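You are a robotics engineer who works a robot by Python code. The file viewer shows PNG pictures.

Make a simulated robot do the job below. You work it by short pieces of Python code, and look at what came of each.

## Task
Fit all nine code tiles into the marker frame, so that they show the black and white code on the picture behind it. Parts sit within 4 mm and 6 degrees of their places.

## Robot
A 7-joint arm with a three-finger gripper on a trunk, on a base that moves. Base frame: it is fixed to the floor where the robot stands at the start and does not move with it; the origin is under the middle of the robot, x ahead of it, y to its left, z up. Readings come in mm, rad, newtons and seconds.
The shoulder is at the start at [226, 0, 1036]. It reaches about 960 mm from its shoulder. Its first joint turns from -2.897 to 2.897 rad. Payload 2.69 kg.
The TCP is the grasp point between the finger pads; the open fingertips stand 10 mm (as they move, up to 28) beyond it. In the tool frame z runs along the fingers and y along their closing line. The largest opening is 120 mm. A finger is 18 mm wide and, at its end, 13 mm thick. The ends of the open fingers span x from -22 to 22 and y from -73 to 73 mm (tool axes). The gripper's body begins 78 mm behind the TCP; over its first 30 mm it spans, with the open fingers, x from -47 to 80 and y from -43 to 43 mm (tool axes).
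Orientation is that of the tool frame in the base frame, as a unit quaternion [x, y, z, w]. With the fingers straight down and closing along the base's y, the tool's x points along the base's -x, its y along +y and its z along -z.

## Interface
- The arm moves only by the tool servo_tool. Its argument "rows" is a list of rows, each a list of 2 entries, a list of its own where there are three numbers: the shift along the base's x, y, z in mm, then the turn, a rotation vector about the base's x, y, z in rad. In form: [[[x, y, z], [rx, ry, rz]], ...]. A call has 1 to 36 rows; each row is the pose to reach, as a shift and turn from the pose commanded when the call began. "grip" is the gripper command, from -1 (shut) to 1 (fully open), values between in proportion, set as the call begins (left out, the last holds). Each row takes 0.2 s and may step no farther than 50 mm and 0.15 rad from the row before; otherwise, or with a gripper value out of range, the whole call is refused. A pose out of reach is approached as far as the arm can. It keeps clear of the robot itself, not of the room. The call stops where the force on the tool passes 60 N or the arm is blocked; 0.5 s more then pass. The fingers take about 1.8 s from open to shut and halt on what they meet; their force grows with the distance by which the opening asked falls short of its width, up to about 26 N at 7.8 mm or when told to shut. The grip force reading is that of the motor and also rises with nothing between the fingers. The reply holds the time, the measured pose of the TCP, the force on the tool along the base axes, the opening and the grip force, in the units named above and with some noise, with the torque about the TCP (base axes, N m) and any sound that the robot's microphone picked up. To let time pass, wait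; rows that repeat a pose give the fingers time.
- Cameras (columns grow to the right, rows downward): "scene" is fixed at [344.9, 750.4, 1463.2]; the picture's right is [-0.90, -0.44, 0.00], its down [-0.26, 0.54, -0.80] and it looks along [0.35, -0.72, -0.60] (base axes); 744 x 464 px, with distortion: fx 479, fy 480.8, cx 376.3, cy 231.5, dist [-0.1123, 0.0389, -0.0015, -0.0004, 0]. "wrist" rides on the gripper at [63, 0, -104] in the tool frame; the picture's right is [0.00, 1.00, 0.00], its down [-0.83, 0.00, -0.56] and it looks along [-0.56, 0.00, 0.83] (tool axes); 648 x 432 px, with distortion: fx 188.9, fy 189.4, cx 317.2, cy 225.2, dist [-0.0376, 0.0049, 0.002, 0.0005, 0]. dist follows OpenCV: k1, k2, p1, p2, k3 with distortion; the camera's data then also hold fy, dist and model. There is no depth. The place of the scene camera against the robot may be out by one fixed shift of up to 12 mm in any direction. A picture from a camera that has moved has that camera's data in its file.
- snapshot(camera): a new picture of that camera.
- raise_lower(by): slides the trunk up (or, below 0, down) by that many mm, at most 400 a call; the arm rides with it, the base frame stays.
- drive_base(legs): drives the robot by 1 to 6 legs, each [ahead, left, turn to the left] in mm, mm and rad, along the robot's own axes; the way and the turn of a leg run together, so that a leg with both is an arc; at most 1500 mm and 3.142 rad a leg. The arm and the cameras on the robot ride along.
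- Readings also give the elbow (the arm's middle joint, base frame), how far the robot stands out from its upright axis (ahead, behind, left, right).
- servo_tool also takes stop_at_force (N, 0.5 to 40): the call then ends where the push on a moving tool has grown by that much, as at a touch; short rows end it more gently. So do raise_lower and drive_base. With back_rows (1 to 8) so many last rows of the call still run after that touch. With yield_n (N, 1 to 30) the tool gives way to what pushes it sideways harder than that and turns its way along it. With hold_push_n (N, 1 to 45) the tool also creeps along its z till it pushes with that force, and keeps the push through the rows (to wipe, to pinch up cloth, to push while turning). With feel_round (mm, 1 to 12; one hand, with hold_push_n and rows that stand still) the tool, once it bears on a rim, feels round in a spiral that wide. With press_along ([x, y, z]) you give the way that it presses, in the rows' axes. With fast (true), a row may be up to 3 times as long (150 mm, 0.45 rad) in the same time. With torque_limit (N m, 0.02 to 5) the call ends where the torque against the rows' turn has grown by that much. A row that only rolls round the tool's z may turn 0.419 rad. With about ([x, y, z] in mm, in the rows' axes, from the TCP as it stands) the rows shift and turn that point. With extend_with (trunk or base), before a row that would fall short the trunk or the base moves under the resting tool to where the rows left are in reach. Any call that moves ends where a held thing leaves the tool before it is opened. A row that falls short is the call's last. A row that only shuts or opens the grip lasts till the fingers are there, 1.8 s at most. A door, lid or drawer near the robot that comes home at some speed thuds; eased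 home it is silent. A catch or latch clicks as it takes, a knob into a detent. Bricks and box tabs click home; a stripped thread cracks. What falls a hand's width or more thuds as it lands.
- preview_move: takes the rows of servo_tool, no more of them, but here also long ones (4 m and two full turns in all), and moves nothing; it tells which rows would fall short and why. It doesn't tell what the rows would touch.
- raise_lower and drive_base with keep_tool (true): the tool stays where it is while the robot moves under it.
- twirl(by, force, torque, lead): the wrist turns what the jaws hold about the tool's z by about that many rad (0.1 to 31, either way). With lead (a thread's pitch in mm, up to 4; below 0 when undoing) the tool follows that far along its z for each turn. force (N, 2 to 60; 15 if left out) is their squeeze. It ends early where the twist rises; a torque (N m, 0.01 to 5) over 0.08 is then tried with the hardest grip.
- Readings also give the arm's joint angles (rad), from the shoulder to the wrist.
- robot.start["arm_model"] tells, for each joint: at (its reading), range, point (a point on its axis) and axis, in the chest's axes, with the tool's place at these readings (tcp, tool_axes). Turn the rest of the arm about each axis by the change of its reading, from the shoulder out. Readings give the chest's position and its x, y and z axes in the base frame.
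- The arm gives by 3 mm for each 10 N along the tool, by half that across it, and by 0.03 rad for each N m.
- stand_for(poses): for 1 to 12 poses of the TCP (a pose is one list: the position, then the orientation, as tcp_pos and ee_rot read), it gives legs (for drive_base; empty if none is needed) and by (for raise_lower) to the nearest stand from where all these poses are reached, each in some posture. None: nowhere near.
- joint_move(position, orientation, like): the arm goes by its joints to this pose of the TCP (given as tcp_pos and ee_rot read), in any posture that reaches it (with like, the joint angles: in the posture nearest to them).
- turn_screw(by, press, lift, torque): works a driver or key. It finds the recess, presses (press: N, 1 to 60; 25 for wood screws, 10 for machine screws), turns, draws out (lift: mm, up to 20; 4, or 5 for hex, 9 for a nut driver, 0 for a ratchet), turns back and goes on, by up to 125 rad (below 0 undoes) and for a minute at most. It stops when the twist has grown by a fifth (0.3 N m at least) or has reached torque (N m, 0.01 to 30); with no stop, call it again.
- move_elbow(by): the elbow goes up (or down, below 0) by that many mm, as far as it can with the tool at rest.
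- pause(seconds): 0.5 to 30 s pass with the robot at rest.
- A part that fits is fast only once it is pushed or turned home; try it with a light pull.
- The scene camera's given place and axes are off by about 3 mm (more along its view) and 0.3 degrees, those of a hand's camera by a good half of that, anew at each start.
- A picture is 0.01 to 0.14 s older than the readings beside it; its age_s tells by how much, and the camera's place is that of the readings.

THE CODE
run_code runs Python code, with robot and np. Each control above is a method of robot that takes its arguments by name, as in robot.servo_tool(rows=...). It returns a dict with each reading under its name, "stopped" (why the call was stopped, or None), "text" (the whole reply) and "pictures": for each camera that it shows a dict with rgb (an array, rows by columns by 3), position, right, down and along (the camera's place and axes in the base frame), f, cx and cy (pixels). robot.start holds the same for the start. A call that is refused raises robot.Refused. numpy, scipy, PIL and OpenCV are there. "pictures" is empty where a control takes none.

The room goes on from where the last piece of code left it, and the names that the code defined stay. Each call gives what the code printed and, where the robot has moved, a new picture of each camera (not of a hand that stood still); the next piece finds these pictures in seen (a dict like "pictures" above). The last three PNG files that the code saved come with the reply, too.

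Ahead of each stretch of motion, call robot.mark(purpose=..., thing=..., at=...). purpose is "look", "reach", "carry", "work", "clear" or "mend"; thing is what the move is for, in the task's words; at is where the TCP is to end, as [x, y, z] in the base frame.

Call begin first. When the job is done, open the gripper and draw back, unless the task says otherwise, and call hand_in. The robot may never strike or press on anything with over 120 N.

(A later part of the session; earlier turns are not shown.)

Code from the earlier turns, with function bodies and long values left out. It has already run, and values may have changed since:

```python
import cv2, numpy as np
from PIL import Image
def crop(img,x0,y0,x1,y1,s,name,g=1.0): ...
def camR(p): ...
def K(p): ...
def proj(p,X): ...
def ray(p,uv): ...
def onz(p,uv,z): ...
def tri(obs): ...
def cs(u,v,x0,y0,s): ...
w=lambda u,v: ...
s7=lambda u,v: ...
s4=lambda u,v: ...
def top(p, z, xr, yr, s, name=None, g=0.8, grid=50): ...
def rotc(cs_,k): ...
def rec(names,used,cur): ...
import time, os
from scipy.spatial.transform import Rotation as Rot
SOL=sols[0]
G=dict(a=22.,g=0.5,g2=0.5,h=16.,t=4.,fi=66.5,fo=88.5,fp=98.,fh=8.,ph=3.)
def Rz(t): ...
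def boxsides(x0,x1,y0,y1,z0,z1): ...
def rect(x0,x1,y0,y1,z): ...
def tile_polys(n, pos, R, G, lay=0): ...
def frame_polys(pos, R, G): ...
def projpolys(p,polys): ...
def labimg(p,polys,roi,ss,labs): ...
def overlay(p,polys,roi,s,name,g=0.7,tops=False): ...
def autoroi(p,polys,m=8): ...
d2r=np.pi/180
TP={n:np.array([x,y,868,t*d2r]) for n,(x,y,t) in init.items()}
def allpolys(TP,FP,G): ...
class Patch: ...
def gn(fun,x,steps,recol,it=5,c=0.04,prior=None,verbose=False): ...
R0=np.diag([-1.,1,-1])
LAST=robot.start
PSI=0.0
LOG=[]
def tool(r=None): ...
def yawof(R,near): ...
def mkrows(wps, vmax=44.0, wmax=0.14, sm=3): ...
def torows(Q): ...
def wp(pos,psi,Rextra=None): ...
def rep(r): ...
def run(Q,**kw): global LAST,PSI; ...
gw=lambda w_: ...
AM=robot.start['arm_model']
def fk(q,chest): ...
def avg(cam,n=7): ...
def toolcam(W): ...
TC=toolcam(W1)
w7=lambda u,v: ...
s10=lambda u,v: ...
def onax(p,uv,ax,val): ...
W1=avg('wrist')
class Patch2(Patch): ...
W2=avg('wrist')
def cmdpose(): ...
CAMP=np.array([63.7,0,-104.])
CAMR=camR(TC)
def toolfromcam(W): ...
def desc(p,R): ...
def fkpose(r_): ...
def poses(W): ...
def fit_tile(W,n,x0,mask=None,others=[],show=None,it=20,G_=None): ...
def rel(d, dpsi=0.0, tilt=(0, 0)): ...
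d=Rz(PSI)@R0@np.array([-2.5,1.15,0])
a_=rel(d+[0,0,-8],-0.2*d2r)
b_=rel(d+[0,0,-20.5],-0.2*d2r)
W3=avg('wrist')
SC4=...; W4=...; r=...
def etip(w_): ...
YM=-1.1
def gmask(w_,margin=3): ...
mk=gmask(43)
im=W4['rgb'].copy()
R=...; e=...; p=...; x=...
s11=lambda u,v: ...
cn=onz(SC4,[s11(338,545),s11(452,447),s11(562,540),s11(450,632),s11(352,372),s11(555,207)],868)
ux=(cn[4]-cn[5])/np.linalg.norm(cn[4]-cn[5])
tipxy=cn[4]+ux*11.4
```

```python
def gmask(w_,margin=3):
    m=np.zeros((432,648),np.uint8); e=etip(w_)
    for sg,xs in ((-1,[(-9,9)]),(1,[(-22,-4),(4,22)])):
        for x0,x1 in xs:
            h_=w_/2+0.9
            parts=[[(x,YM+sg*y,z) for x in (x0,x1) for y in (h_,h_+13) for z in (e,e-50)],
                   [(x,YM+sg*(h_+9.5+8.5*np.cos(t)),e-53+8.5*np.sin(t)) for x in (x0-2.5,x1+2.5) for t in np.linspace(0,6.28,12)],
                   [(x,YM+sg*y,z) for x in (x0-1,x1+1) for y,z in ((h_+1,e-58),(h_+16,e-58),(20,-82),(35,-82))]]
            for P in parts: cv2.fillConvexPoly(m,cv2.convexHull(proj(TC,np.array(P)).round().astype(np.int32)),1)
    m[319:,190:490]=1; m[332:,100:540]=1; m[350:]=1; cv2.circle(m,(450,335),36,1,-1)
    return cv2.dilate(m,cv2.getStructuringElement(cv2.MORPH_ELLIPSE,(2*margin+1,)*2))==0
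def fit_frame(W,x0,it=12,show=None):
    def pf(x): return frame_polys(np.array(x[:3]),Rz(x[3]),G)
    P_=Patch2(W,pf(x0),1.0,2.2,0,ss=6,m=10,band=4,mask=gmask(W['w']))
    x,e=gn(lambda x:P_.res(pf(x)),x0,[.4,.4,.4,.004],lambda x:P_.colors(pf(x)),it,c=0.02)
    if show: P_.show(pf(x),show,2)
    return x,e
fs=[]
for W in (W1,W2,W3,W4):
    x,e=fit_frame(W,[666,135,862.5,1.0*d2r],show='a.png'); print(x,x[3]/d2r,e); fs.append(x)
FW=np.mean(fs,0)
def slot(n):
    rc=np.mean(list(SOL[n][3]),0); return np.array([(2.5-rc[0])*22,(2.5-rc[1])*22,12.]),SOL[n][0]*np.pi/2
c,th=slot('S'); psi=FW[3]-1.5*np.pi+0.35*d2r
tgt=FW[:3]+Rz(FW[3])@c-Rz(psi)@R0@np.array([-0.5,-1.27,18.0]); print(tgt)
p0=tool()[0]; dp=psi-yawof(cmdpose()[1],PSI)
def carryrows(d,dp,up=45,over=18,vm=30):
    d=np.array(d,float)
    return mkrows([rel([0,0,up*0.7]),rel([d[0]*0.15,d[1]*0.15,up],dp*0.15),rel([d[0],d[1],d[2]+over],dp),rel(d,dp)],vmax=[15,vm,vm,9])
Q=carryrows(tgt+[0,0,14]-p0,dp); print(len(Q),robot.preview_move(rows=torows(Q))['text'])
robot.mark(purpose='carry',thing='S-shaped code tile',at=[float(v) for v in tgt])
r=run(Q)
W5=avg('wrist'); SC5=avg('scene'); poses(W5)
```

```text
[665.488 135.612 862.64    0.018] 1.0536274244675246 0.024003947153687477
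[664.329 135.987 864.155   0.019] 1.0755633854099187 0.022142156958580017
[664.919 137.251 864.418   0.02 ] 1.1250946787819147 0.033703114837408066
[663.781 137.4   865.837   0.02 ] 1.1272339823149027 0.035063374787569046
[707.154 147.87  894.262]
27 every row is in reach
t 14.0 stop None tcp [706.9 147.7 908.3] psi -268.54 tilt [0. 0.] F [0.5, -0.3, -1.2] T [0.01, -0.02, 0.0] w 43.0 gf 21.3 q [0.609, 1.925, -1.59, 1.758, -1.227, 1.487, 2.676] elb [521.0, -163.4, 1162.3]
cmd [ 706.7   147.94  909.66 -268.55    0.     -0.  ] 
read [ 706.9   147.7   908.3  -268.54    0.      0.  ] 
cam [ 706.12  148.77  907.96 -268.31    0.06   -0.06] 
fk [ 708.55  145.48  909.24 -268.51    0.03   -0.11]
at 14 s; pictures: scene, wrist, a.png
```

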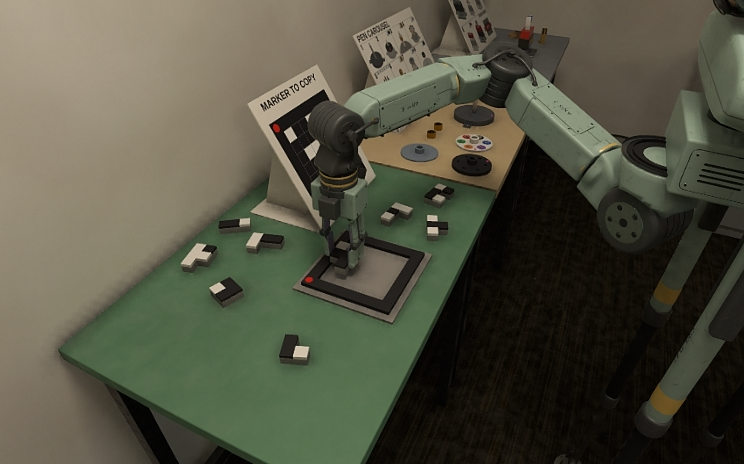

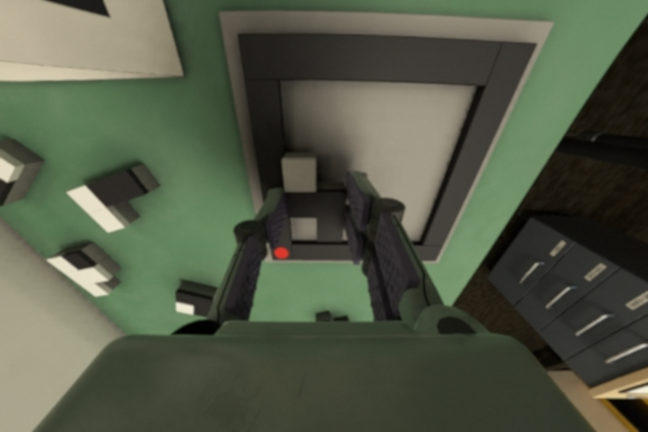

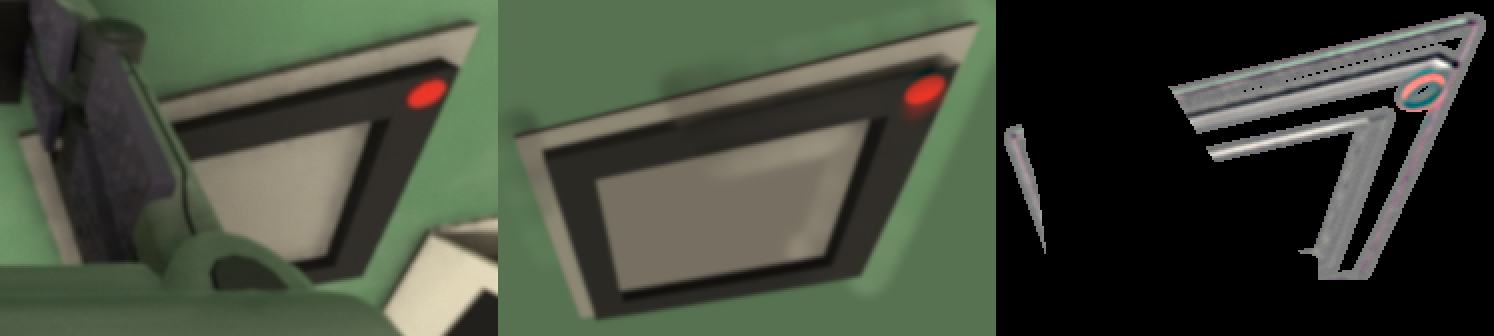

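```python
def camat(W,p,R):
    q=dict(W); q['position']=p+R@CAMP; M=CAMR@R.T; q['right'],q['down'],q['along']=M; return q
def pose6(x): return np.array(x[:3]),Rot.from_rotvec([x[3],x[4],0]).as_matrix()@Rz(x[5])@R0
def x6(p,R,near=None):
    y=yawof(R,PSI if near is None else near); e=Rot.from_matrix(R@(Rz(y)@R0).T).as_rotvec(); return np.r_[p,e[:2],y]
def inframe(p,R): return Rz(FW[3]).T@(p-FW[:3]),Rz(FW[3]).T@R
def heldpose(p,R,hx): # hx: x,y,z in the tool, yaw, two leans
    return p+R@np.array(hx[:3]),R@Rot.from_rotvec([hx[4],hx[5],0]).as_matrix()@R0.T@Rz(hx[3])
FW=np.array([666,134.5,862,1.05*d2r])
hx=np.array([-0.5,-1.27,18,89.65*d2r,0,0])
views=[W1,W2,W4,W5]; X0=[x6(*inframe(*toolfromcam(W))) for W in views]
keys=['fi','fo','fp','fh','ph','rr']
def scene_for(i,x,g):
    p,R=pose6(x); P=frame_polys(np.zeros(3),np.eye(3),g)
    if i==3: P=P+tile_polys('S',*heldpose(p,R,hx),G,lay=10)
    return P,camat(views[i],p,R)
t0=time.time()
for i in range(4):
    x=X0[i]
    for cls,sg,band in ((Patch,1.0,7),(Patch2,1.0,4)):
        P,c=scene_for(i,x,G); P_=cls(c,P,sg,2.2,0,ss=6,m=12,band=band,mask=gmask(views[i]['w']),focus=['F'])
        x,e=gn(lambda x:P_.res(*scene_for(i,x,G)),x,[.4,.4,.4,.003,.003,.003],lambda x:P_.colors(*scene_for(i,x,G)),10,c=0.1 if cls is Patch else 0.03,prior=[5,5,5,.01,.01,.01])
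        print(i,(x-X0[i])*[1,1,1,57.3,57.3,57.3],e)
    if i>=2:
        z=np.r_[x,[G[k] for k in keys if k!='fo']]; gg=lambda z: dict(G,**dict(zip([k for k in keys if k!='fo'],z[6:])))
        z,e=gn(lambda z:P_.res(*scene_for(i,z[:6],gg(z))),z,[.4,.4,.4,.003,.003,.003,.3,.3,.4,.4,.3],lambda z:P_.colors(*scene_for(i,z[:6],gg(z))),15,c=0.03,prior=[5,5,5,.01,.01,.01,2,2,2,2,2])
        print('  free',(z[:6]-X0[i])*[1,1,1,57.3,57.3,57.3],z[6:],e)
        P,c=scene_for(i,z[:6],gg(z)); P_.show(P,'ab'[i-2]+'.png',2,c)
print(time.time()-t0)
crop(W5['rgb'],200,0,570,280,4,'c.png',0.6)
```

```text
0 [-0.778 -4.091 -0.389  0.516 -0.253  0.423] 0.025842726230621338
0 [-0.973 -2.827 -0.955  0.295 -0.33   0.387] 0.024020342156291008
1 [ 2.233 -2.188 -2.085 -0.065  0.225 -0.03 ] 0.02808018960058689
1 [ 0.383 -2.872 -4.486  0.094 -0.772  0.28 ] 0.02191571705043316
2 [ 1.852 -6.271 -6.166  0.78  -0.792  0.867] 0.029906654730439186
2 [ 2.399 -9.347 -9.326  1.121 -1.57   1.331] 0.02549196407198906
  free [ 3.13  -6.055 -7.997  0.719 -1.033  0.887] [ 68.192 101.023   8.611   5.568   7.072] 0.011426866054534912
3 [ 1.777 -2.173 -4.291 -0.266  1.137  0.56 ] 0.04206595942378044
3 [ 0.923 -4.853 -2.133  0.184  0.205  0.018] 0.01686575636267662
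  free [ 1.925 -5.091 -2.701  0.202  0.671 -0.099] [ 66.632 100.39    8.607   3.      6.275] 0.01660800352692604
19.26621150970459
at 14 s; pictures: a.png, c.png
```

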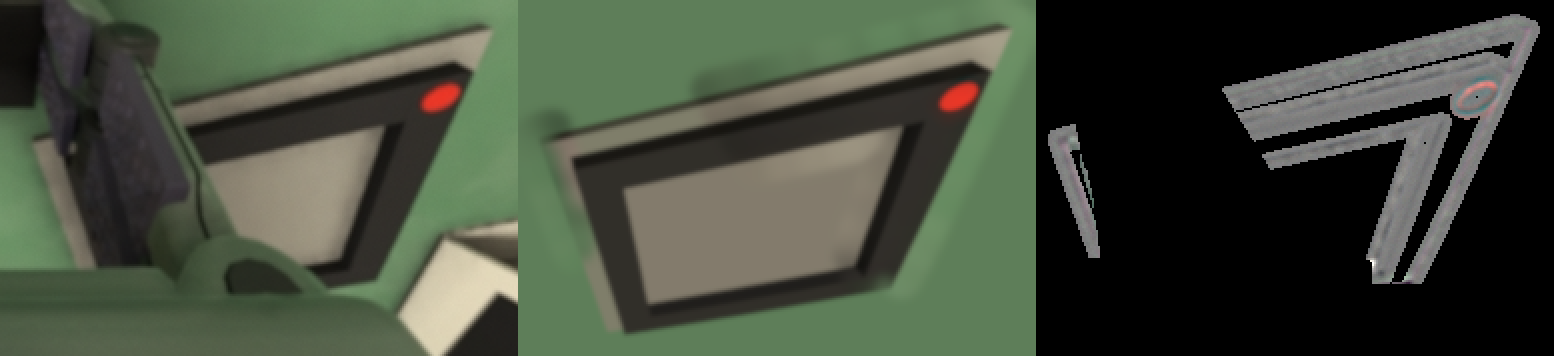

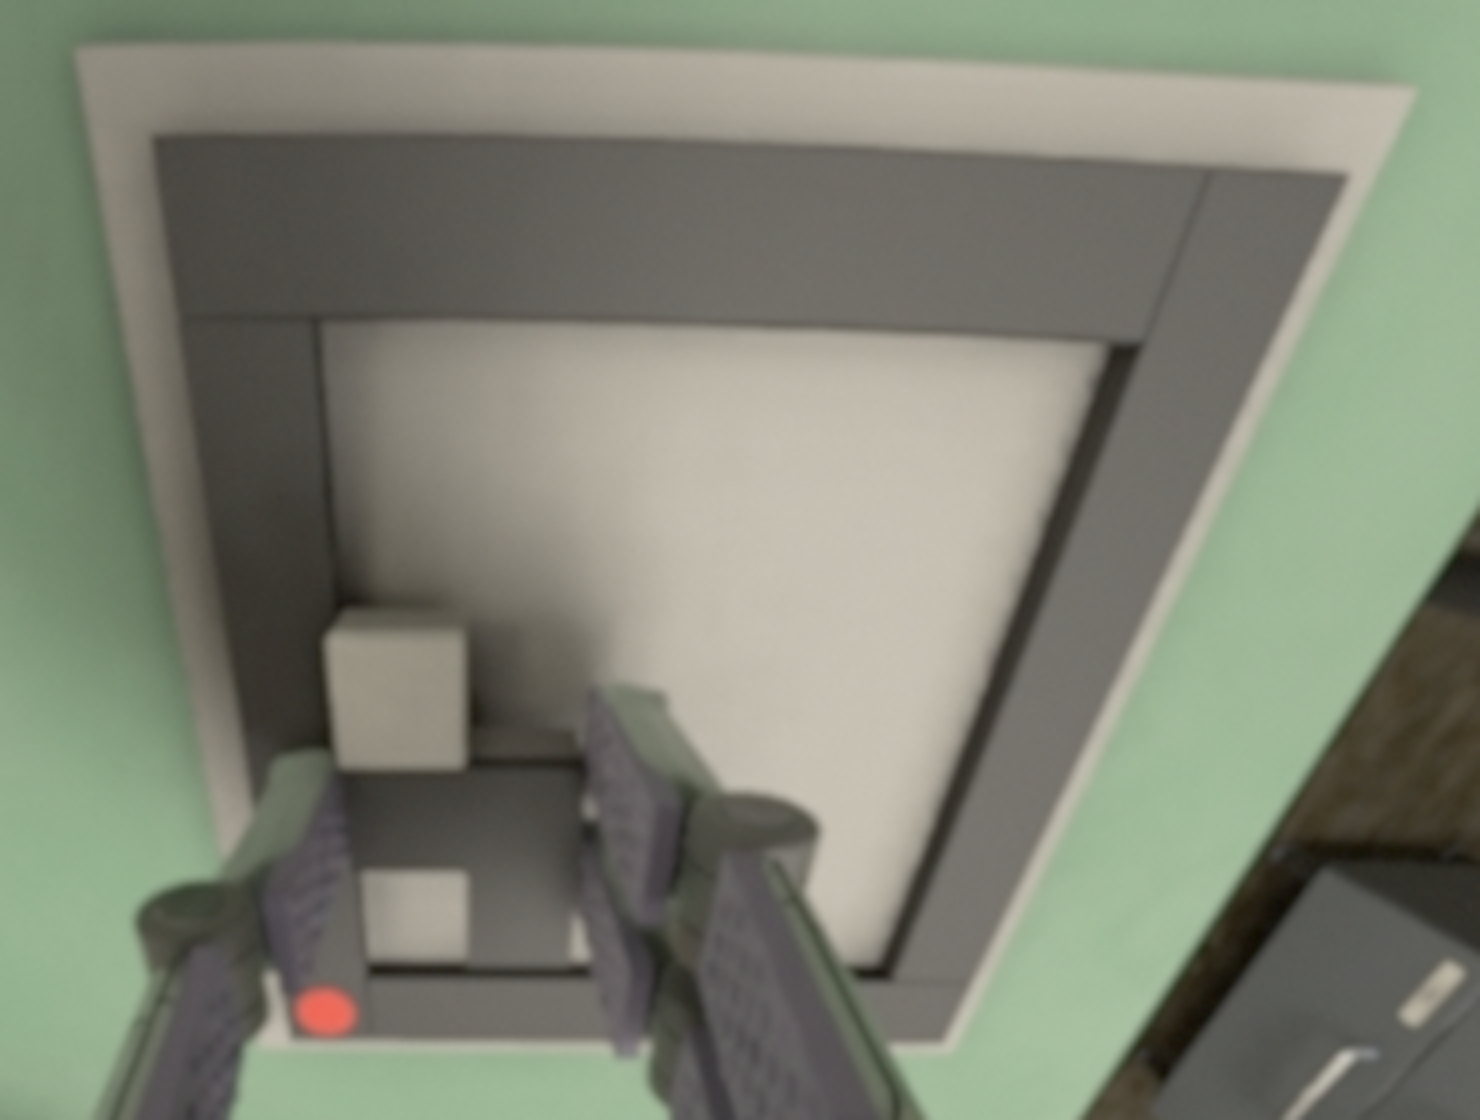

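```python
_fp=frame_polys
def frame_polys(pos,R,G):
    P=_fp(pos,R,G); L,lab,q,nn=P[-1]; P[-1]=(L,lab,q+nn*(G['rz']-0.3),nn); P.append((3.4,('F','red','side'),q-nn*0.3,nn)); return P
G.update(rz=1.0,ph=5.,rr=7.,fi=67.,fp=101.)
keys=['fi','fp','fh','ph','rr','rz']
XS=[X0[i]+[1,0,-3,0,0,0] for i in range(4)]; XS[3]=X0[3]+[1,-4.8,-2,0.003,0.003,0]
def jac(f,x,st): return np.stack([(f(x+np.eye(len(x))[i]*st[i])-f(x-np.eye(len(x))[i]*st[i]))/2/st[i] for i in range(len(x))],1).astype(float)
PS=[]
for i in range(4):
    P,c=scene_for(i,XS[i],G); PS.append(Patch2(c,P,1.0,2.2,0,ss=8,m=12,band=4,mask=gmask(views[i]['w']),focus=['F']))
st=np.array([.3,.3,.3,.002,.002,.002]+[.25]*len(keys))
for it in range(14):
    N=24+len(keys); Hh=np.zeros((N,N)); gv=np.zeros(N); es=[]
    for i in range(4):
        f=lambda z: PS[i].res(*scene_for(i,z[:6],dict(G,**dict(zip(keys,z[6:])))))
        z=np.r_[XS[i],[G[k] for k in keys]]; PS[i].colors(*scene_for(i,XS[i],G)); r_=f(z); J=jac(f,z,st); wt=1/(1+(r_/0.03)**2)
        ix=np.r_[6*i:6*i+6,24:N]; Hh[np.ix_(ix,ix)]+=J.T@(J*wt[:,None]); gv[ix]+=J.T@(wt*r_); es.append(np.sqrt((r_**2).mean()))
        pw=(0.06/np.array([8,8,8,.004,.004,.004]))**2; Hh[ix[:6],ix[:6]]+=pw; gv[ix[:6]]+=pw*(XS[i]-X0[i])
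    dx=-np.linalg.solve(Hh+1e-4*np.eye(N),gv)*1.2
    for i in range(4): XS[i]=XS[i]+dx[6*i:6*i+6]
    for k,v in zip(keys,dx[24:]): G[k]+=v
    if it%3==1: print(np.array(es),np.array([G[k] for k in keys]))
for i in range(4): print((XS[i]-X0[i])*[1,1,1,57.3,57.3,57.3])
P,c=scene_for(3,XS[3],G); im=PS[3].show(P,None,4,c); Image.fromarray(im[:,2*im.shape[1]//3:]).save('a.png')
```

```text
[0.041 0.034 0.021 0.016] [ 66.981 100.526   8.537   2.74    6.801   0.979]
[0.019 0.017 0.017 0.014] [ 67.009 100.587   8.703   1.192   6.686   1.144]
[0.017 0.016 0.016 0.015] [ 67.041 100.624   8.768   0.93    6.729   1.125]
[0.017 0.016 0.015 0.015] [ 67.079 100.659   8.809   0.803   6.775   1.127]
[0.016 0.015 0.015 0.015] [ 67.089 100.653   8.808   0.739   6.804   1.103]
[ 0.433 -0.428 -1.625 -0.189 -0.103 -0.048]
[ 1.664 -0.906 -2.413 -0.01  -0.076 -0.103]
[ 0.778  0.521 -2.941  0.07  -0.14  -0.102]
[ 0.888 -4.833 -2.07   0.021  0.104  0.027]
at 14 s; pictures: a.png
```

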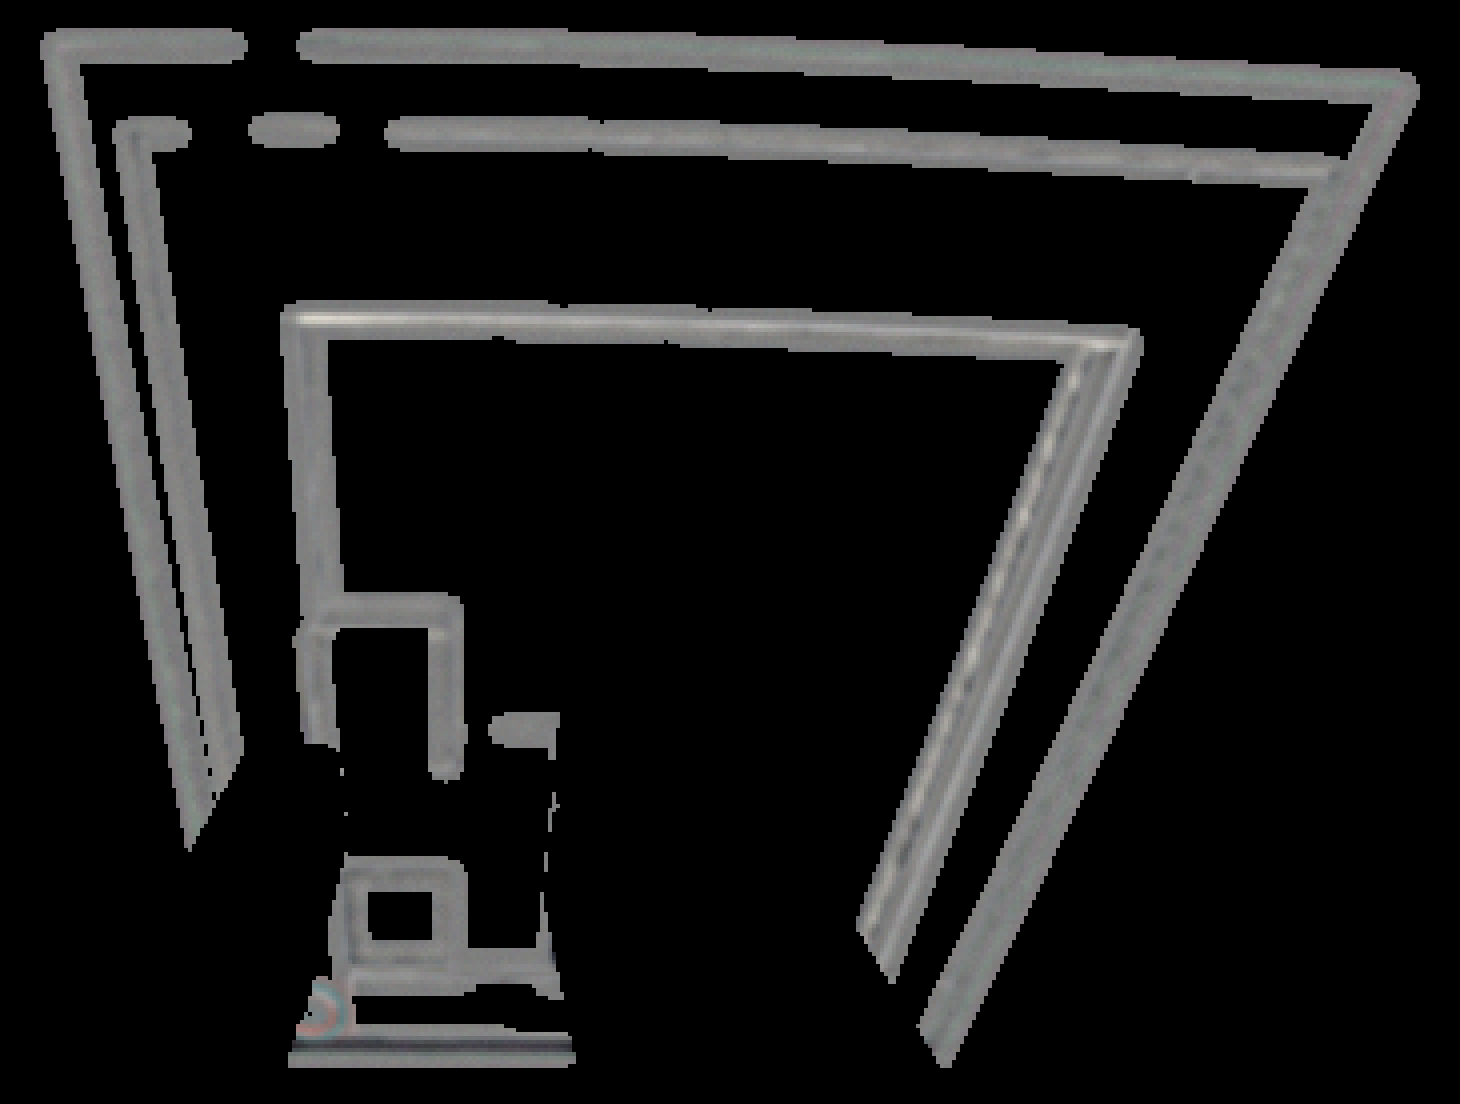

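```python
G.update(ph=4.,fh=8.9,fi=67.05,fp=100.7,rr=6.8,rz=1.1)
FW=np.array([665,137,864.2,1.1*d2r])
PL={}   # placed tiles, frame axes: x,y,z,theta
OFF={'U':(1,1),'J':(1,-1),'L':(-1,-1),'S':(.8,.1),'V':(-1,0),'T':(0,0),'O':(.3,-.5),'I':(-.3,.3),'P':(-.4,-.5)}
def slot(n):
    rc=np.mean(list(SOL[n][3]),0); return np.array([(2.5-rc[0])*22,(2.5-rc[1])*22,G['h']-G['fh']]),SOL[n][0]*np.pi/2
def placed_polys(skip=None): return sum([tile_polys(n,v[:3],Rz(v[3]),G) for n,v in PL.items() if n!=skip],[])
wrap=lambda a:(a+np.pi)%(2*np.pi)-np.pi
def readpose(W):
    a=x6(*inframe(*toolfromcam(W))); b=x6(*inframe(*W['tool'])); return 0.35*a+0.65*b
def locate(W,n=None,hx=None,x0=None,coarse=True,usetiles=False):
    xr=readpose(W); x=xr.copy() if x0 is None else np.array(x0); mk=gmask(W['w'])
    P0=frame_polys(np.zeros(3),np.eye(3),G)+placed_polys()
    def sc_(x):
        p,R=pose6(x); return (P0+(tile_polys(n,*heldpose(p,R,hx),G,lay=10) if n else [])),camat(W,p,R)
    foc=['F']+(list(PL) if usetiles else [])
    if coarse:
        Wb=dict(W,rgb=255*cv2.GaussianBlur((W['rgb']/255.)**2.2,(0,0),2.0)**(1/2.2))
        P,c=sc_(x); P_=Patch(dict(c,rgb=Wb['rgb']),P,2.24,2.2,0,ss=3,m=14,band=8,mask=gmask(W['w'],6),focus=foc)
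        f6=lambda y: np.r_[y,x[3:]]
        y,e=gn(lambda y:P_.res(*sc_(f6(y))),x[:3],[.8,.8,.8],lambda y:P_.colors(*sc_(f6(y))),8,c=0.1,prior=[5,5,5]); x=f6(y)
    P,c=sc_(x); P_=Patch2(c,P,1.0,2.2,0,ss=8,m=10,band=4,mask=mk,focus=foc)
    x,e=gn(lambda x:P_.res(*sc_(x)),x,[.3,.3,.3,.002,.002,.002],lambda x:P_.colors(*sc_(x)),10,c=0.03,prior=[5,5,5,.005,.005,.005])
    print('hand in frame',(x*[1,1,1,57.3,57.3,57.3]).round(2),'vs read',((x-xr)*[1,1,1,57.3,57.3,57.3]).round(2),'rms',round(e,4))
    return x
def fit_held(W,n,hx,x,free=(0,1,2,3),show=None,prior=(3,3,3,.05,.02,.02)):
    p,R=pose6(x); c=camat(W,p,R); P0=frame_polys(np.zeros(3),np.eye(3),G)+placed_polys(); free=list(free)
    def full(y): h=np.array(hx,float); h[free]=y; return h
    pf=lambda y: P0+tile_polys(n,*heldpose(p,R,full(y)),G,lay=10)
    P_=Patch2(c,pf(np.array(hx)[free]),1.0,2.2,0,ss=12,m=10,band=4,mask=gmask(W['w'],2),focus=[n])
    y,e=gn(lambda y:P_.res(pf(y)),np.array(hx)[free],np.array([.25,.25,.3,.008,.01,.01])[free],lambda y:P_.colors(pf(y)),20,c=0.02,prior=np.array(prior)[free])
    if show: P_.show(pf(y),show,5)
    h=full(y); print('held',(h*[1,1,1,57.3,57.3,57.3]).round(2),'rms',round(e,4)); return h
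def tile_err(n,x,hx):
    p,R=heldpose(*pose6(x),hx); c,th=slot(n); a=wrap(np.arctan2(R[1,0],R[0,0])-th)
    print(n,'offset from nominal',(p-c).round(2),'deg',round(a/d2r,2),'lean',(R[:2,2]/d2r).round(2),'want',OFF[n]); return p-c,a
t0=time.time()
x5=locate(W5,'S',hx); h5=fit_held(W5,'S',hx,x5,show='a.png'); h5b=fit_held(W5,'S',hx,x5,free=(0,1,3))
tile_err('S',x5,hx); tile_err('S',x5,h5); print(time.time()-t0)
```

```text
hand in frame [  41.43    8.65   43.8     0.09    0.13 -269.37] vs read [-0.4  -1.62 -0.18  0.07  0.15  0.21] rms 0.0151
held [-0.81 -1.33 18.78 89.74  0.    0.  ] rms 0.0113
held [-0.45 -1.27 18.   89.71  0.    0.  ] rms 0.012
S offset from nominal [-1.35 -1.81 14.7 ] deg 0.3 lean [ 0.13 -0.09] want (0.8, 0.1)
S offset from nominal [-1.29 -1.49 13.92] deg 0.38 lean [ 0.13 -0.09] want (0.8, 0.1)
4.626518964767456
at 14 s; pictures: a.png
```

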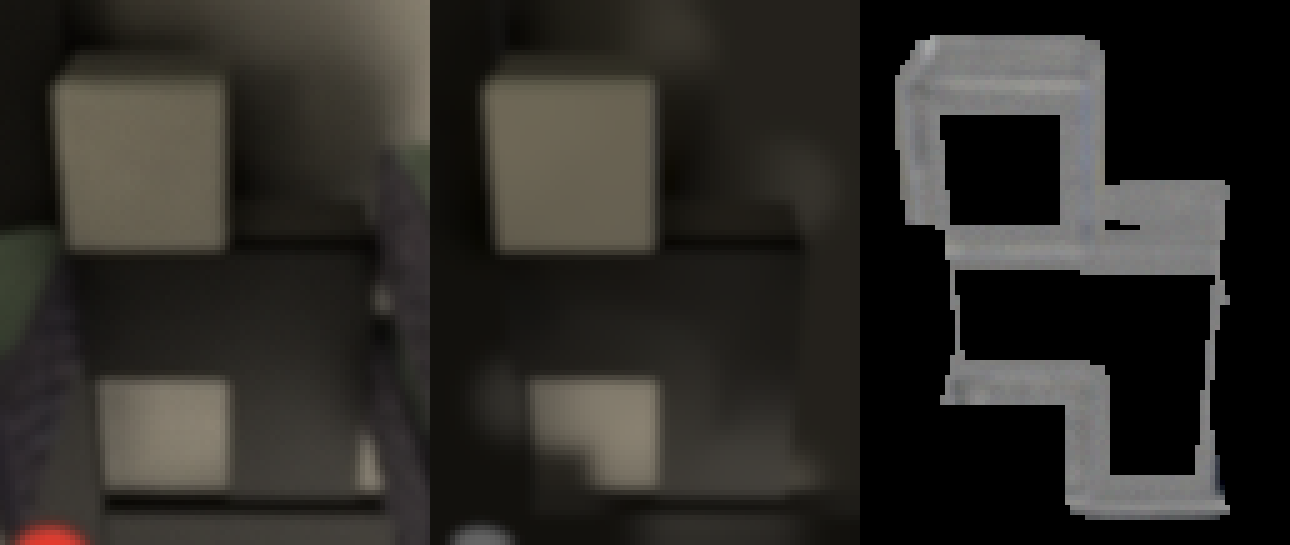

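```python
def relF(d,dpsi=0.,tilt=(0,0)): return rel(Rz(FW[3])@np.array(d,float),dpsi,tilt)
hx=(h5+h5b)/2
r=run(mkrows([relF([1.2,1.7,-5],-0.34*d2r),relF([1.7,1.7,-12.5],-0.34*d2r)],vmax=4,sm=2),stop_at_force=6)
W6=avg('wrist'); poses(W6); x6_=locate(W6,'S',hx); h6=fit_held(W6,'S',hx,x6_); tile_err('S',x6_,hx)
```

```text
t 15.3 stop None tcp [708.6 151.1 895.8] psi -268.87 tilt [ 0.08 -0.08] F [0.7, 0.4, 0.9] T [0.01, 0.04, -0.01] w 43.0 gf 20.7 q [0.597, 1.913, -1.611, 1.756, -1.241, 1.471, 2.688] elb [529.0, -160.8, 1156.2]
cmd [ 708.37  149.67  897.16 -268.89    0.      0.  ] 
read [ 708.6   151.1   895.8  -268.87    0.08   -0.08] 
cam [ 709.37  150.6   896.83 -268.72    0.12   -0.11] 
fk [ 710.25  148.36  897.88 -268.95    0.02   -0.04]
hand in frame [  43.55   11.83   32.46    0.16    0.22 -269.83] vs read [-0.58 -1.25  0.5   0.07  0.31  0.1 ] rms 0.0211
held [-0.78 -1.33 18.64 89.67  0.    0.  ] rms 0.0107
S offset from nominal [0.78 1.52 2.96] deg -0.09 lean [ 0.22 -0.16] want (0.8, 0.1)
at 15 s; pictures: scene, wrist
```

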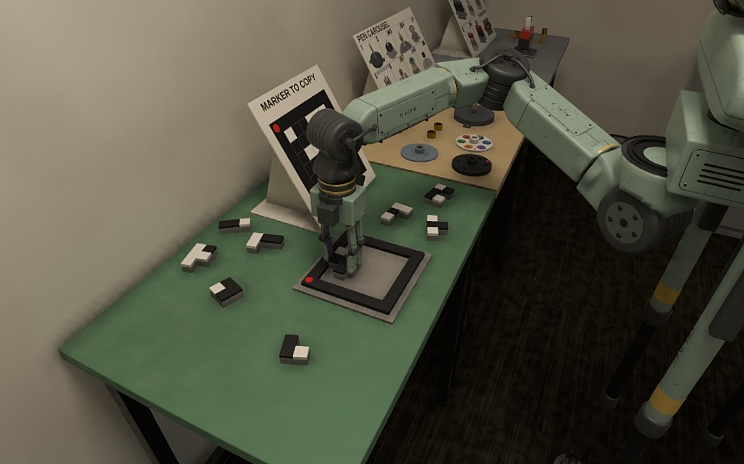

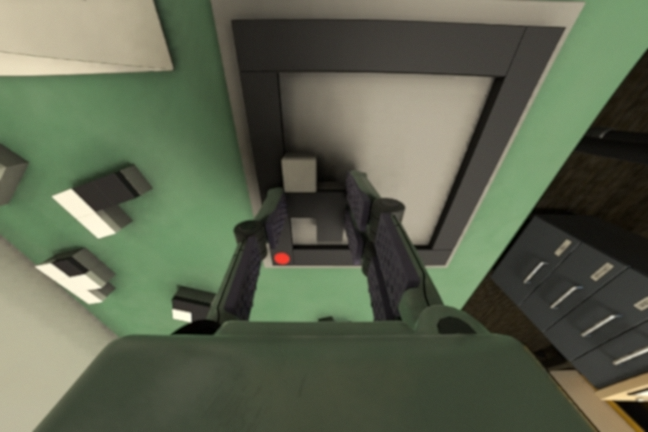

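```python
r=run(np.array([relF([0,-0.7,-1]),relF([0,-1.2,-2]),relF([0,-1.2,-3]),relF([0,-1.2,-3.8])]),stop_at_force=3)
print(r['text'][:200])
W7=avg('wrist'); poses(W7); x7=locate(W7,'S',hx); h7=fit_held(W7,'S',hx,x7); tile_err('S',x7,hx)
```

```text
t 16.4 stop None tcp [707.9 149.4 895.2] psi -268.87 tilt [-0.08 -0.24] F [-0.6, -0.2, 3.0] T [-0.03, -0.01, 0.0] w 43.0 gf 21.4 q [0.6, 1.911, -1.613, 1.761, -1.246, 1.468, 2.69] elb [529.2, -162.5, 1156.6]
t: 16.4
tcp_pos: [707.9, 149.4, 895.2]
ee_rot: [0.714, -0.7, 0.002, -0.001]
contact_force: [-0.6, -0.2, 3.0]
ft_torque: [-0.03, -0.01, 0.0]
gripper_width: 43.0
grasp_force: 21.4
joint angles: [0.6, 1.
cmd [ 708.39  148.47  893.36 -268.89    0.      0.  ] 
read [ 707.9   149.4   895.2  -268.87   -0.08   -0.24] 
cam [ 709.6   150.21  895.08 -268.64    0.07   -0.17] 
fk [ 709.96  147.2   896.09 -268.98   -0.05   -0.16]
hand in frame [  43.02   10.49   30.79    0.02   -0.03 -269.8 ] vs read [-0.71 -1.36 -0.17  0.05  0.19  0.1 ] rms 0.0186
held [-0.9  -1.37 18.97 89.72  0.    0.  ] rms 0.0119
S offset from nominal [0.33 0.13 1.3 ] deg -0.07 lean [-0.03 -0.02] want (0.8, 0.1)
at 16 s; pictures: scene, wrist
```

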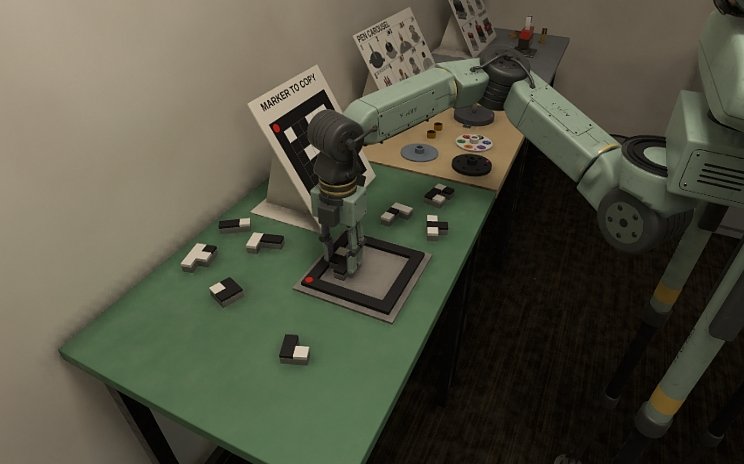

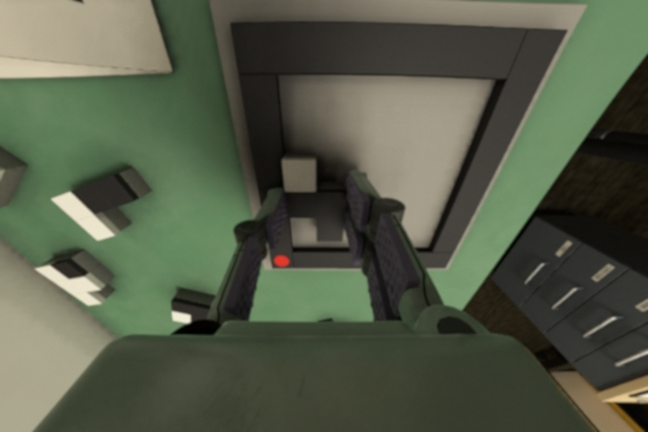

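```python
def frame_polys(pos,R,G):
    fi,fo,fp,fh,ph,b=[G[k] for k in('fi','fo','fp','fh','ph','b')]; out=[]
    def ring(r0,z0,r1,z1,L,nm,sg):
        for d in ((1,0),(-1,0),(0,1),(0,-1)):
            u=np.array([d[0],d[1],0.]); v=np.array([-d[1],d[0],0.]); Z=np.array([0,0,1.])
            out.append((L,('F',nm,d),[r0*(u-v)+z0*Z,r0*(u+v)+z0*Z,r1*(u+v)+z1*Z,r1*(u-v)+z1*Z],sg*u+Z*(r0!=r1)))
    ring(fp,-fh-ph,fp,-fh-b,0,'ps',1); ring(fp,-fh-b,fp-b,-fh,0.5,'pb',1)
    out.append((1,('F','p','top'),rect(-fp+b,fp-b,-fp+b,fp-b,-fh),(0,0,1)))
    out.append((1.5,('F','pin','top'),rect(-fi-5,fi+5,-fi-5,fi+5,-fh),(0,0,1)))
    ring(fo,-fh,fo,-b,2,'o',1); ring(fi,-fh,fi,-b,1.8,'i',-1); ring(fo,-b,fo-b,0,2.9,'o',1); ring(fi,-b,fi+b,0,2.9,'i',-1)
    a,c=fi+b,fo-b
    for e in [(a,c,-c,c),(-c,-a,-c,c),(-a,a,a,c),(-a,a,-c,-a)]: out.append((3,('F','b','top'),rect(*e,0),(0,0,1)))
    m=(fi+fo)/2; tt=np.linspace(0,2*np.pi,24,endpoint=False)
    out.append((3.5,('F','red','top'),np.c_[m+G['rr']*np.cos(tt),m+G['rr']*np.sin(tt),0*tt+G['rz']],(0,0,1)))
    out=[(L,('F','p','top') if lab[1]=='pb' else lab,q,nn) for L,lab,q,nn in out]
    return [(L,lab,np.array(q)@R.T+pos,R@np.array(nn,float)) for L,lab,q,nn in out]
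hx=h7.copy()
G.update(fh=8.,ph=6.,b=0.5,fi=66.6,fo=89.,fp=100.7)
def jointfit(views,XS,held,keys,its=12):
    X0=[readpose(W) for W in views]; n_=len(views)
    for x,x0 in zip(XS,X0): x0[5]=x[5]+wrap(x0[5]-x[5])
    def sf(i,x,g):
        p,R=pose6(x); P=frame_polys(np.zeros(3),np.eye(3),g)
        if held[i]: P=P+tile_polys('S',*heldpose(p,R,hx),G,lay=10)
        return P,camat(views[i],p,R)
    PS=[]
    for i in range(n_):
        P,c=sf(i,XS[i],G); PS.append(Patch2(c,P,1.0,2.2,0,ss=8,m=12,band=4,mask=gmask(views[i]['w']),focus=['F']))
    st=np.array([.3,.3,.3,.002,.002,.002]+[.2]*len(keys))
    for it in range(its):
        N=6*n_+len(keys); Hh=np.zeros((N,N)); gv=np.zeros(N); es=[]
        for i in range(n_):
            f=lambda z: PS[i].res(*sf(i,z[:6],dict(G,**dict(zip(keys,z[6:])))))
            z=np.r_[XS[i],[G[k] for k in keys]]; PS[i].colors(*sf(i,XS[i],G)); r_=f(z); J=jac(f,z,st); wt=1/(1+(r_/0.03)**2)
            ix=np.r_[6*i:6*i+6,6*n_:N]; Hh[np.ix_(ix,ix)]+=J.T@(J*wt[:,None]); gv[ix]+=J.T@(wt*r_); es.append(np.sqrt((r_**2).mean()))
            pw=(0.06/np.array([8,8,8,.004,.004,.004]))**2; Hh[ix[:6],ix[:6]]+=pw; gv[ix[:6]]+=pw*(XS[i]-X0[i])
        dx=-np.linalg.solve(Hh+1e-4*np.eye(N),gv)*1.2
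        for i in range(n_): XS[i]=XS[i]+dx[6*i:6*i+6]
        for k,v in zip(keys,dx[6*n_:]): G[k]+=v
        if it%3==2: print(np.array(es),np.array([G[k] for k in keys]))
    for i in range(n_): print((XS[i]-X0[i])*[1,1,1,57.3,57.3,57.3])
    P,c=sf(n_-1,XS[-1],G); im=PS[-1].show(P,None,4,c); Image.fromarray(im[:,2*im.shape[1]//3:]).save('a.png')
    return XS
XS2=jointfit([W2,W4,W5,W7],[XS[1],XS[2],x5,x7],[0,0,1,1],['fi','fp','b','fh','ph','rr','rz'],15)
tile_err('S',XS2[-1],hx)
```

```text
[0.011 0.011 0.014 0.016] [ 66.767 100.532   0.434   8.791   6.823   6.978   0.729]
[0.013 0.012 0.015 0.016] [ 66.838 100.506   0.317   8.925   6.602   7.021   0.739]
[0.013 0.013 0.015 0.018] [ 66.941 100.586   0.188   8.979   6.417   7.038   0.769]
[0.014 0.014 0.016 0.019] [ 67.116 100.716   0.002   9.083   6.243   7.026   0.783]
[0.014 0.013 0.016 0.02 ] [ 67.327 100.82   -0.189   9.157   6.16    7.019   0.818]
[-1.043  1.394 -0.185  0.021 -0.338  0.351]
[-0.293  2.68   0.188 -0.007 -0.045  0.092]
[-0.28  -1.803  0.076  0.076  0.156  0.213]
[-0.653 -1.55   0.119  0.032  0.137  0.089]
S offset from nominal [0.47 0.21 1.26] deg -0.09 lean [-0.08 -0.  ] want (0.8, 0.1)
at 16 s; pictures: a.png
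```

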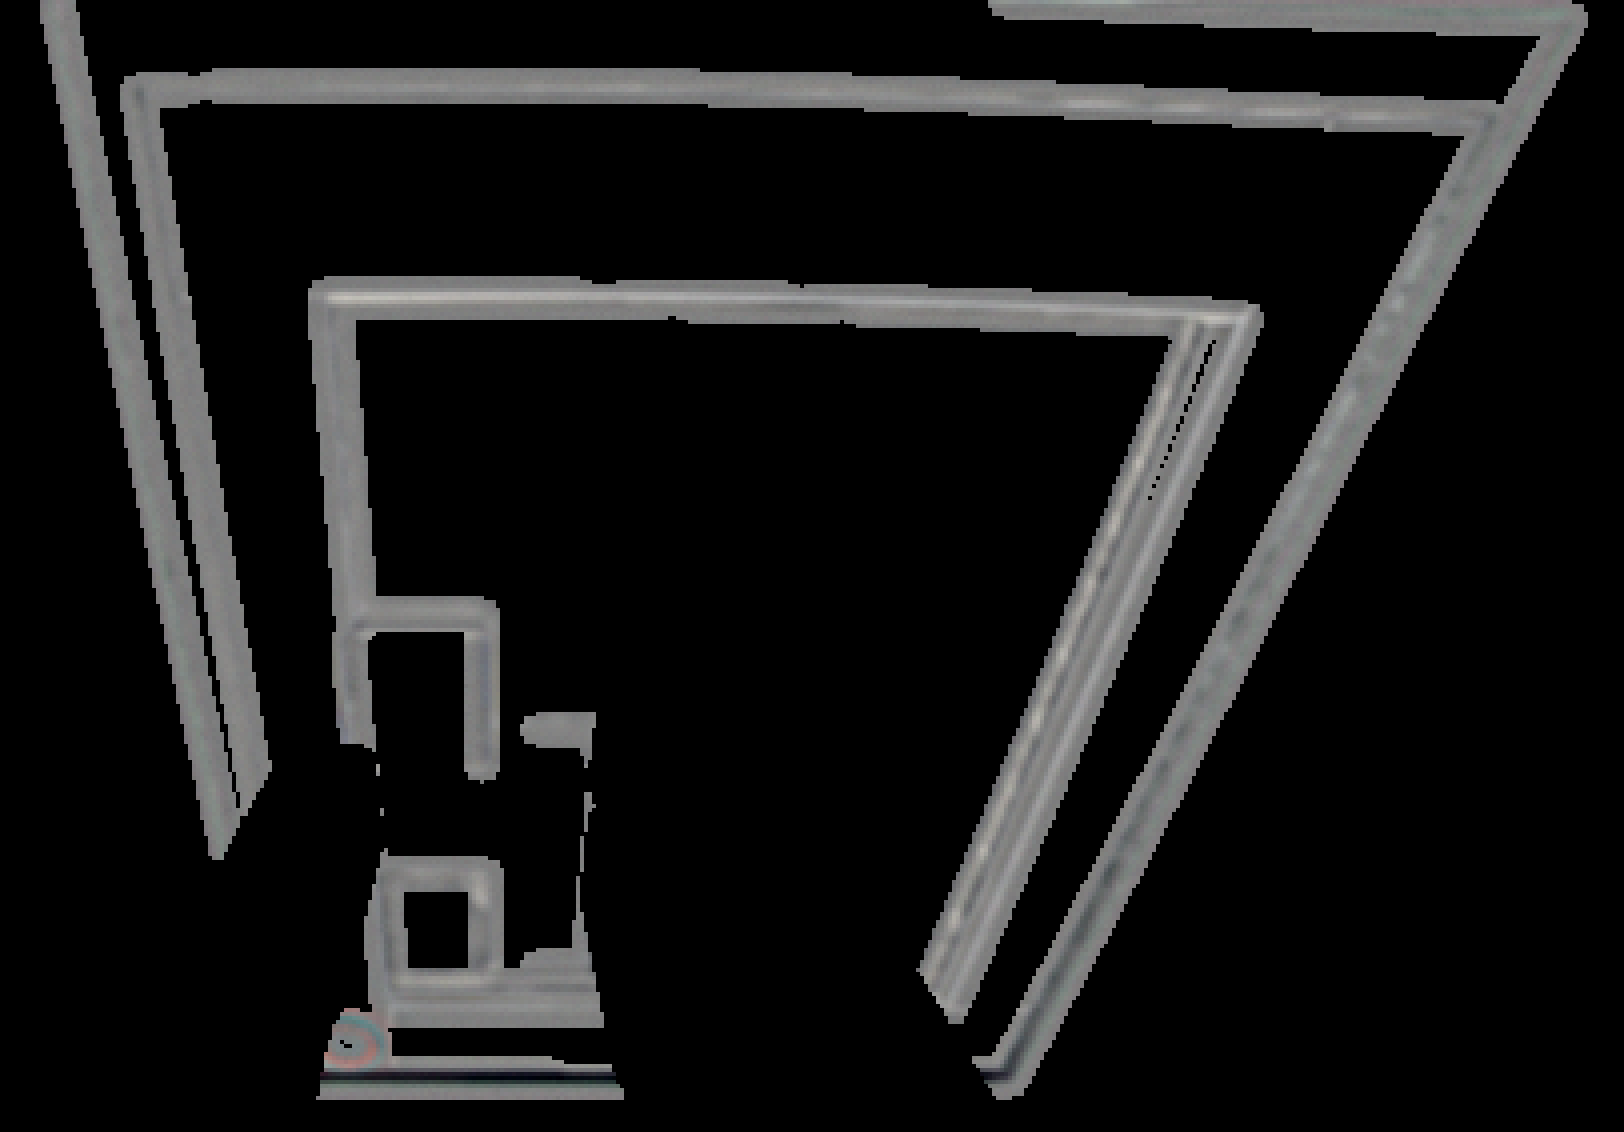

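```python
import scipy.sparse as sp, scipy.sparse.linalg as spl
class Patch2(Patch2):
    gs=7
    def colors(s,polys,p=None):
        li=s.cov(polys,p); h,w_=s.I.shape[:2]; n=len(s.labs)+1
        raw=np.bincount((li.astype(np.int32)*(h*w_)+s.pix).ravel(),minlength=n*h*w_).reshape(n,h,w_).astype(np.float32)/s.ss**2
        inv={v:k for k,v in s.labs.items()}; ids=[l for l in range(n) if raw[l].any()]
        A={l:s.blur(raw[l]) for l in ids}
        if not hasattr(s,'m') or s.cnt<3:
            s.cnt=getattr(s,'cnt',0)+1
            fa=sum([A[l] for l in ids if l and (s.focus is None or inv[l][0] in s.focus)])
            edge=(np.max([A[l] for l in ids],0)<0.75)&(fa>0.2)
            s.m=(cv2.dilate(edge.astype(np.uint8),cv2.getStructuringElement(cv2.MORPH_ELLIPSE,(2*s.band+1,)*2))>0)&s.ext
        yy,xx=np.nonzero(s.m); Y=(s.I[s.m]**s.gam).astype(float); wt=np.maximum(s.I[s.m].mean(-1),0.12)**(1-s.gam)/s.gam
        gh,gw_=h//s.gs+2,w_//s.gs+2; ng=gh*gw_; iy,fy=yy//s.gs,(yy%s.gs)/s.gs; ix,fx=xx//s.gs,(xx%s.gs)/s.gs
        Ag=np.stack([A[l][s.m] for l in ids],1)*wt[:,None]
        pri=np.array([[{'w':0.45,'b':0.1,'g':0.2,'o':0.08,'i':0.08,'ps':0.2}.get(inv[l][1],0.4) if l else 0.4]*3 for l in ids])**s.gam
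        C=np.clip(np.linalg.solve(Ag.T@Ag+3*np.eye(len(ids)),Ag.T@(Y*wt[:,None])+3*pri),0.002,1.2)
        R_,C_,V_=[],[],[]
        for j,l in enumerate(ids):
            k=np.flatnonzero(A[l][s.m]>0.002)
            for dy,dx,b in ((0,0,(1-fy)*(1-fx)),(0,1,(1-fy)*fx),(1,0,fy*(1-fx)),(1,1,fy*fx)):
                R_.append(k); C_.append(j*ng+(iy[k]+dy)*gw_+ix[k]+dx); V_.append(Ag[k,j]*b[k])
        R_,C_,V_=map(np.concatenate,(R_,C_,V_)); u,ci=np.unique(C_,return_inverse=True)
        M=sp.csr_matrix((V_,(R_,ci)),shape=(len(yy),len(u)))
        lw=(np.maximum(C.mean(1)**(1/s.gam),0.12)**(1-s.gam)/s.gam)[u//ng]
        Hs=sp.diags(0.02*lw**2)
        for off in (1,gw_):
            k=np.searchsorted(u,u+off).clip(0,len(u)-1); ok=np.flatnonzero(u[k]==u+off)
            D=sp.csr_matrix((np.r_[lw[ok],-lw[ok]],(np.r_[0:len(ok),0:len(ok)],np.r_[ok,k[ok]])),shape=(len(ok),len(u))); Hs=Hs+0.8*D.T@D
        dC=spl.splu((M.T@M+Hs).tocsc()).solve(M.T@(Y*wt[:,None]-Ag@C))
        full=np.zeros((len(ids)*ng,4),np.float32); full[u,:3]=dC; full[u,3]=1; full=full.reshape(len(ids),gh,gw_,4)
        mx,my=np.meshgrid((np.arange(w_)/s.gs).astype(np.float32),(np.arange(h)/s.gs).astype(np.float32))
        s.fld=np.full((n,h,w_,3),0.15**s.gam,np.float32); s.base=np.zeros((h,w_,3),np.float32)
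        for j,l in enumerate(ids):
            f=full[j]; b=cv2.GaussianBlur(f,(0,0),1.0); f3=np.where(f[...,3:]>0,f[...,:3],b[...,:3]/(b[...,3:]+0.01))
            s.fld[l]=np.maximum(cv2.remap(f3,mx,my,cv2.INTER_LINEAR)+C[j],0.001); s.base+=raw[l][...,None]*s.fld[l]
        s.li0=li; s.n=n; s.f2=s.fld.reshape(n,h*w_,3)
G.update(fh=8.3,ph=6.,b=0.5,fi=66.7,fo=89.,fp=100.6)
t0=time.time()
XS2=jointfit([W2,W4,W5,W7],[XS[1],XS[2],x5,x7],[0,0,1,1],['fi','fp','b','fh','ph','rr','rz'],18)
tile_err('S',XS2[-1],hx); print(time.time()-t0)
```

```text
[0.009 0.009 0.009 0.01 ] [ 66.892 100.713   0.489   8.769   6.589   7.114   0.652]
[0.009 0.009 0.008 0.009] [ 66.974 100.731   0.467   8.891   6.517   7.14    0.581]
[0.009 0.009 0.008 0.009] [ 66.997 100.737   0.438   8.928   6.466   7.134   0.584]
[0.009 0.009 0.008 0.009] [ 66.993 100.734   0.431   8.945   6.466   7.135   0.571]
[0.009 0.009 0.008 0.009] [ 66.983 100.719   0.435   8.934   6.449   7.129   0.592]
[0.009 0.009 0.008 0.009] [ 66.971 100.709   0.439   8.919   6.465   7.13    0.602]
[ 0.546  2.101  0.461 -0.126  0.209 -0.062]
[-0.103  2.145 -0.186  0.023 -0.013  0.101]
[-0.963 -1.304 -0.355 -0.077 -0.143  0.3  ]
[-0.99  -1.112 -0.444 -0.02   0.063  0.19 ]
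S offset from nominal [0.16 0.63 0.46] deg 0.01 lean [-0.16  0.05] want (0.8, 0.1)
18.07686686515808
at 16 s; pictures: a.png
```

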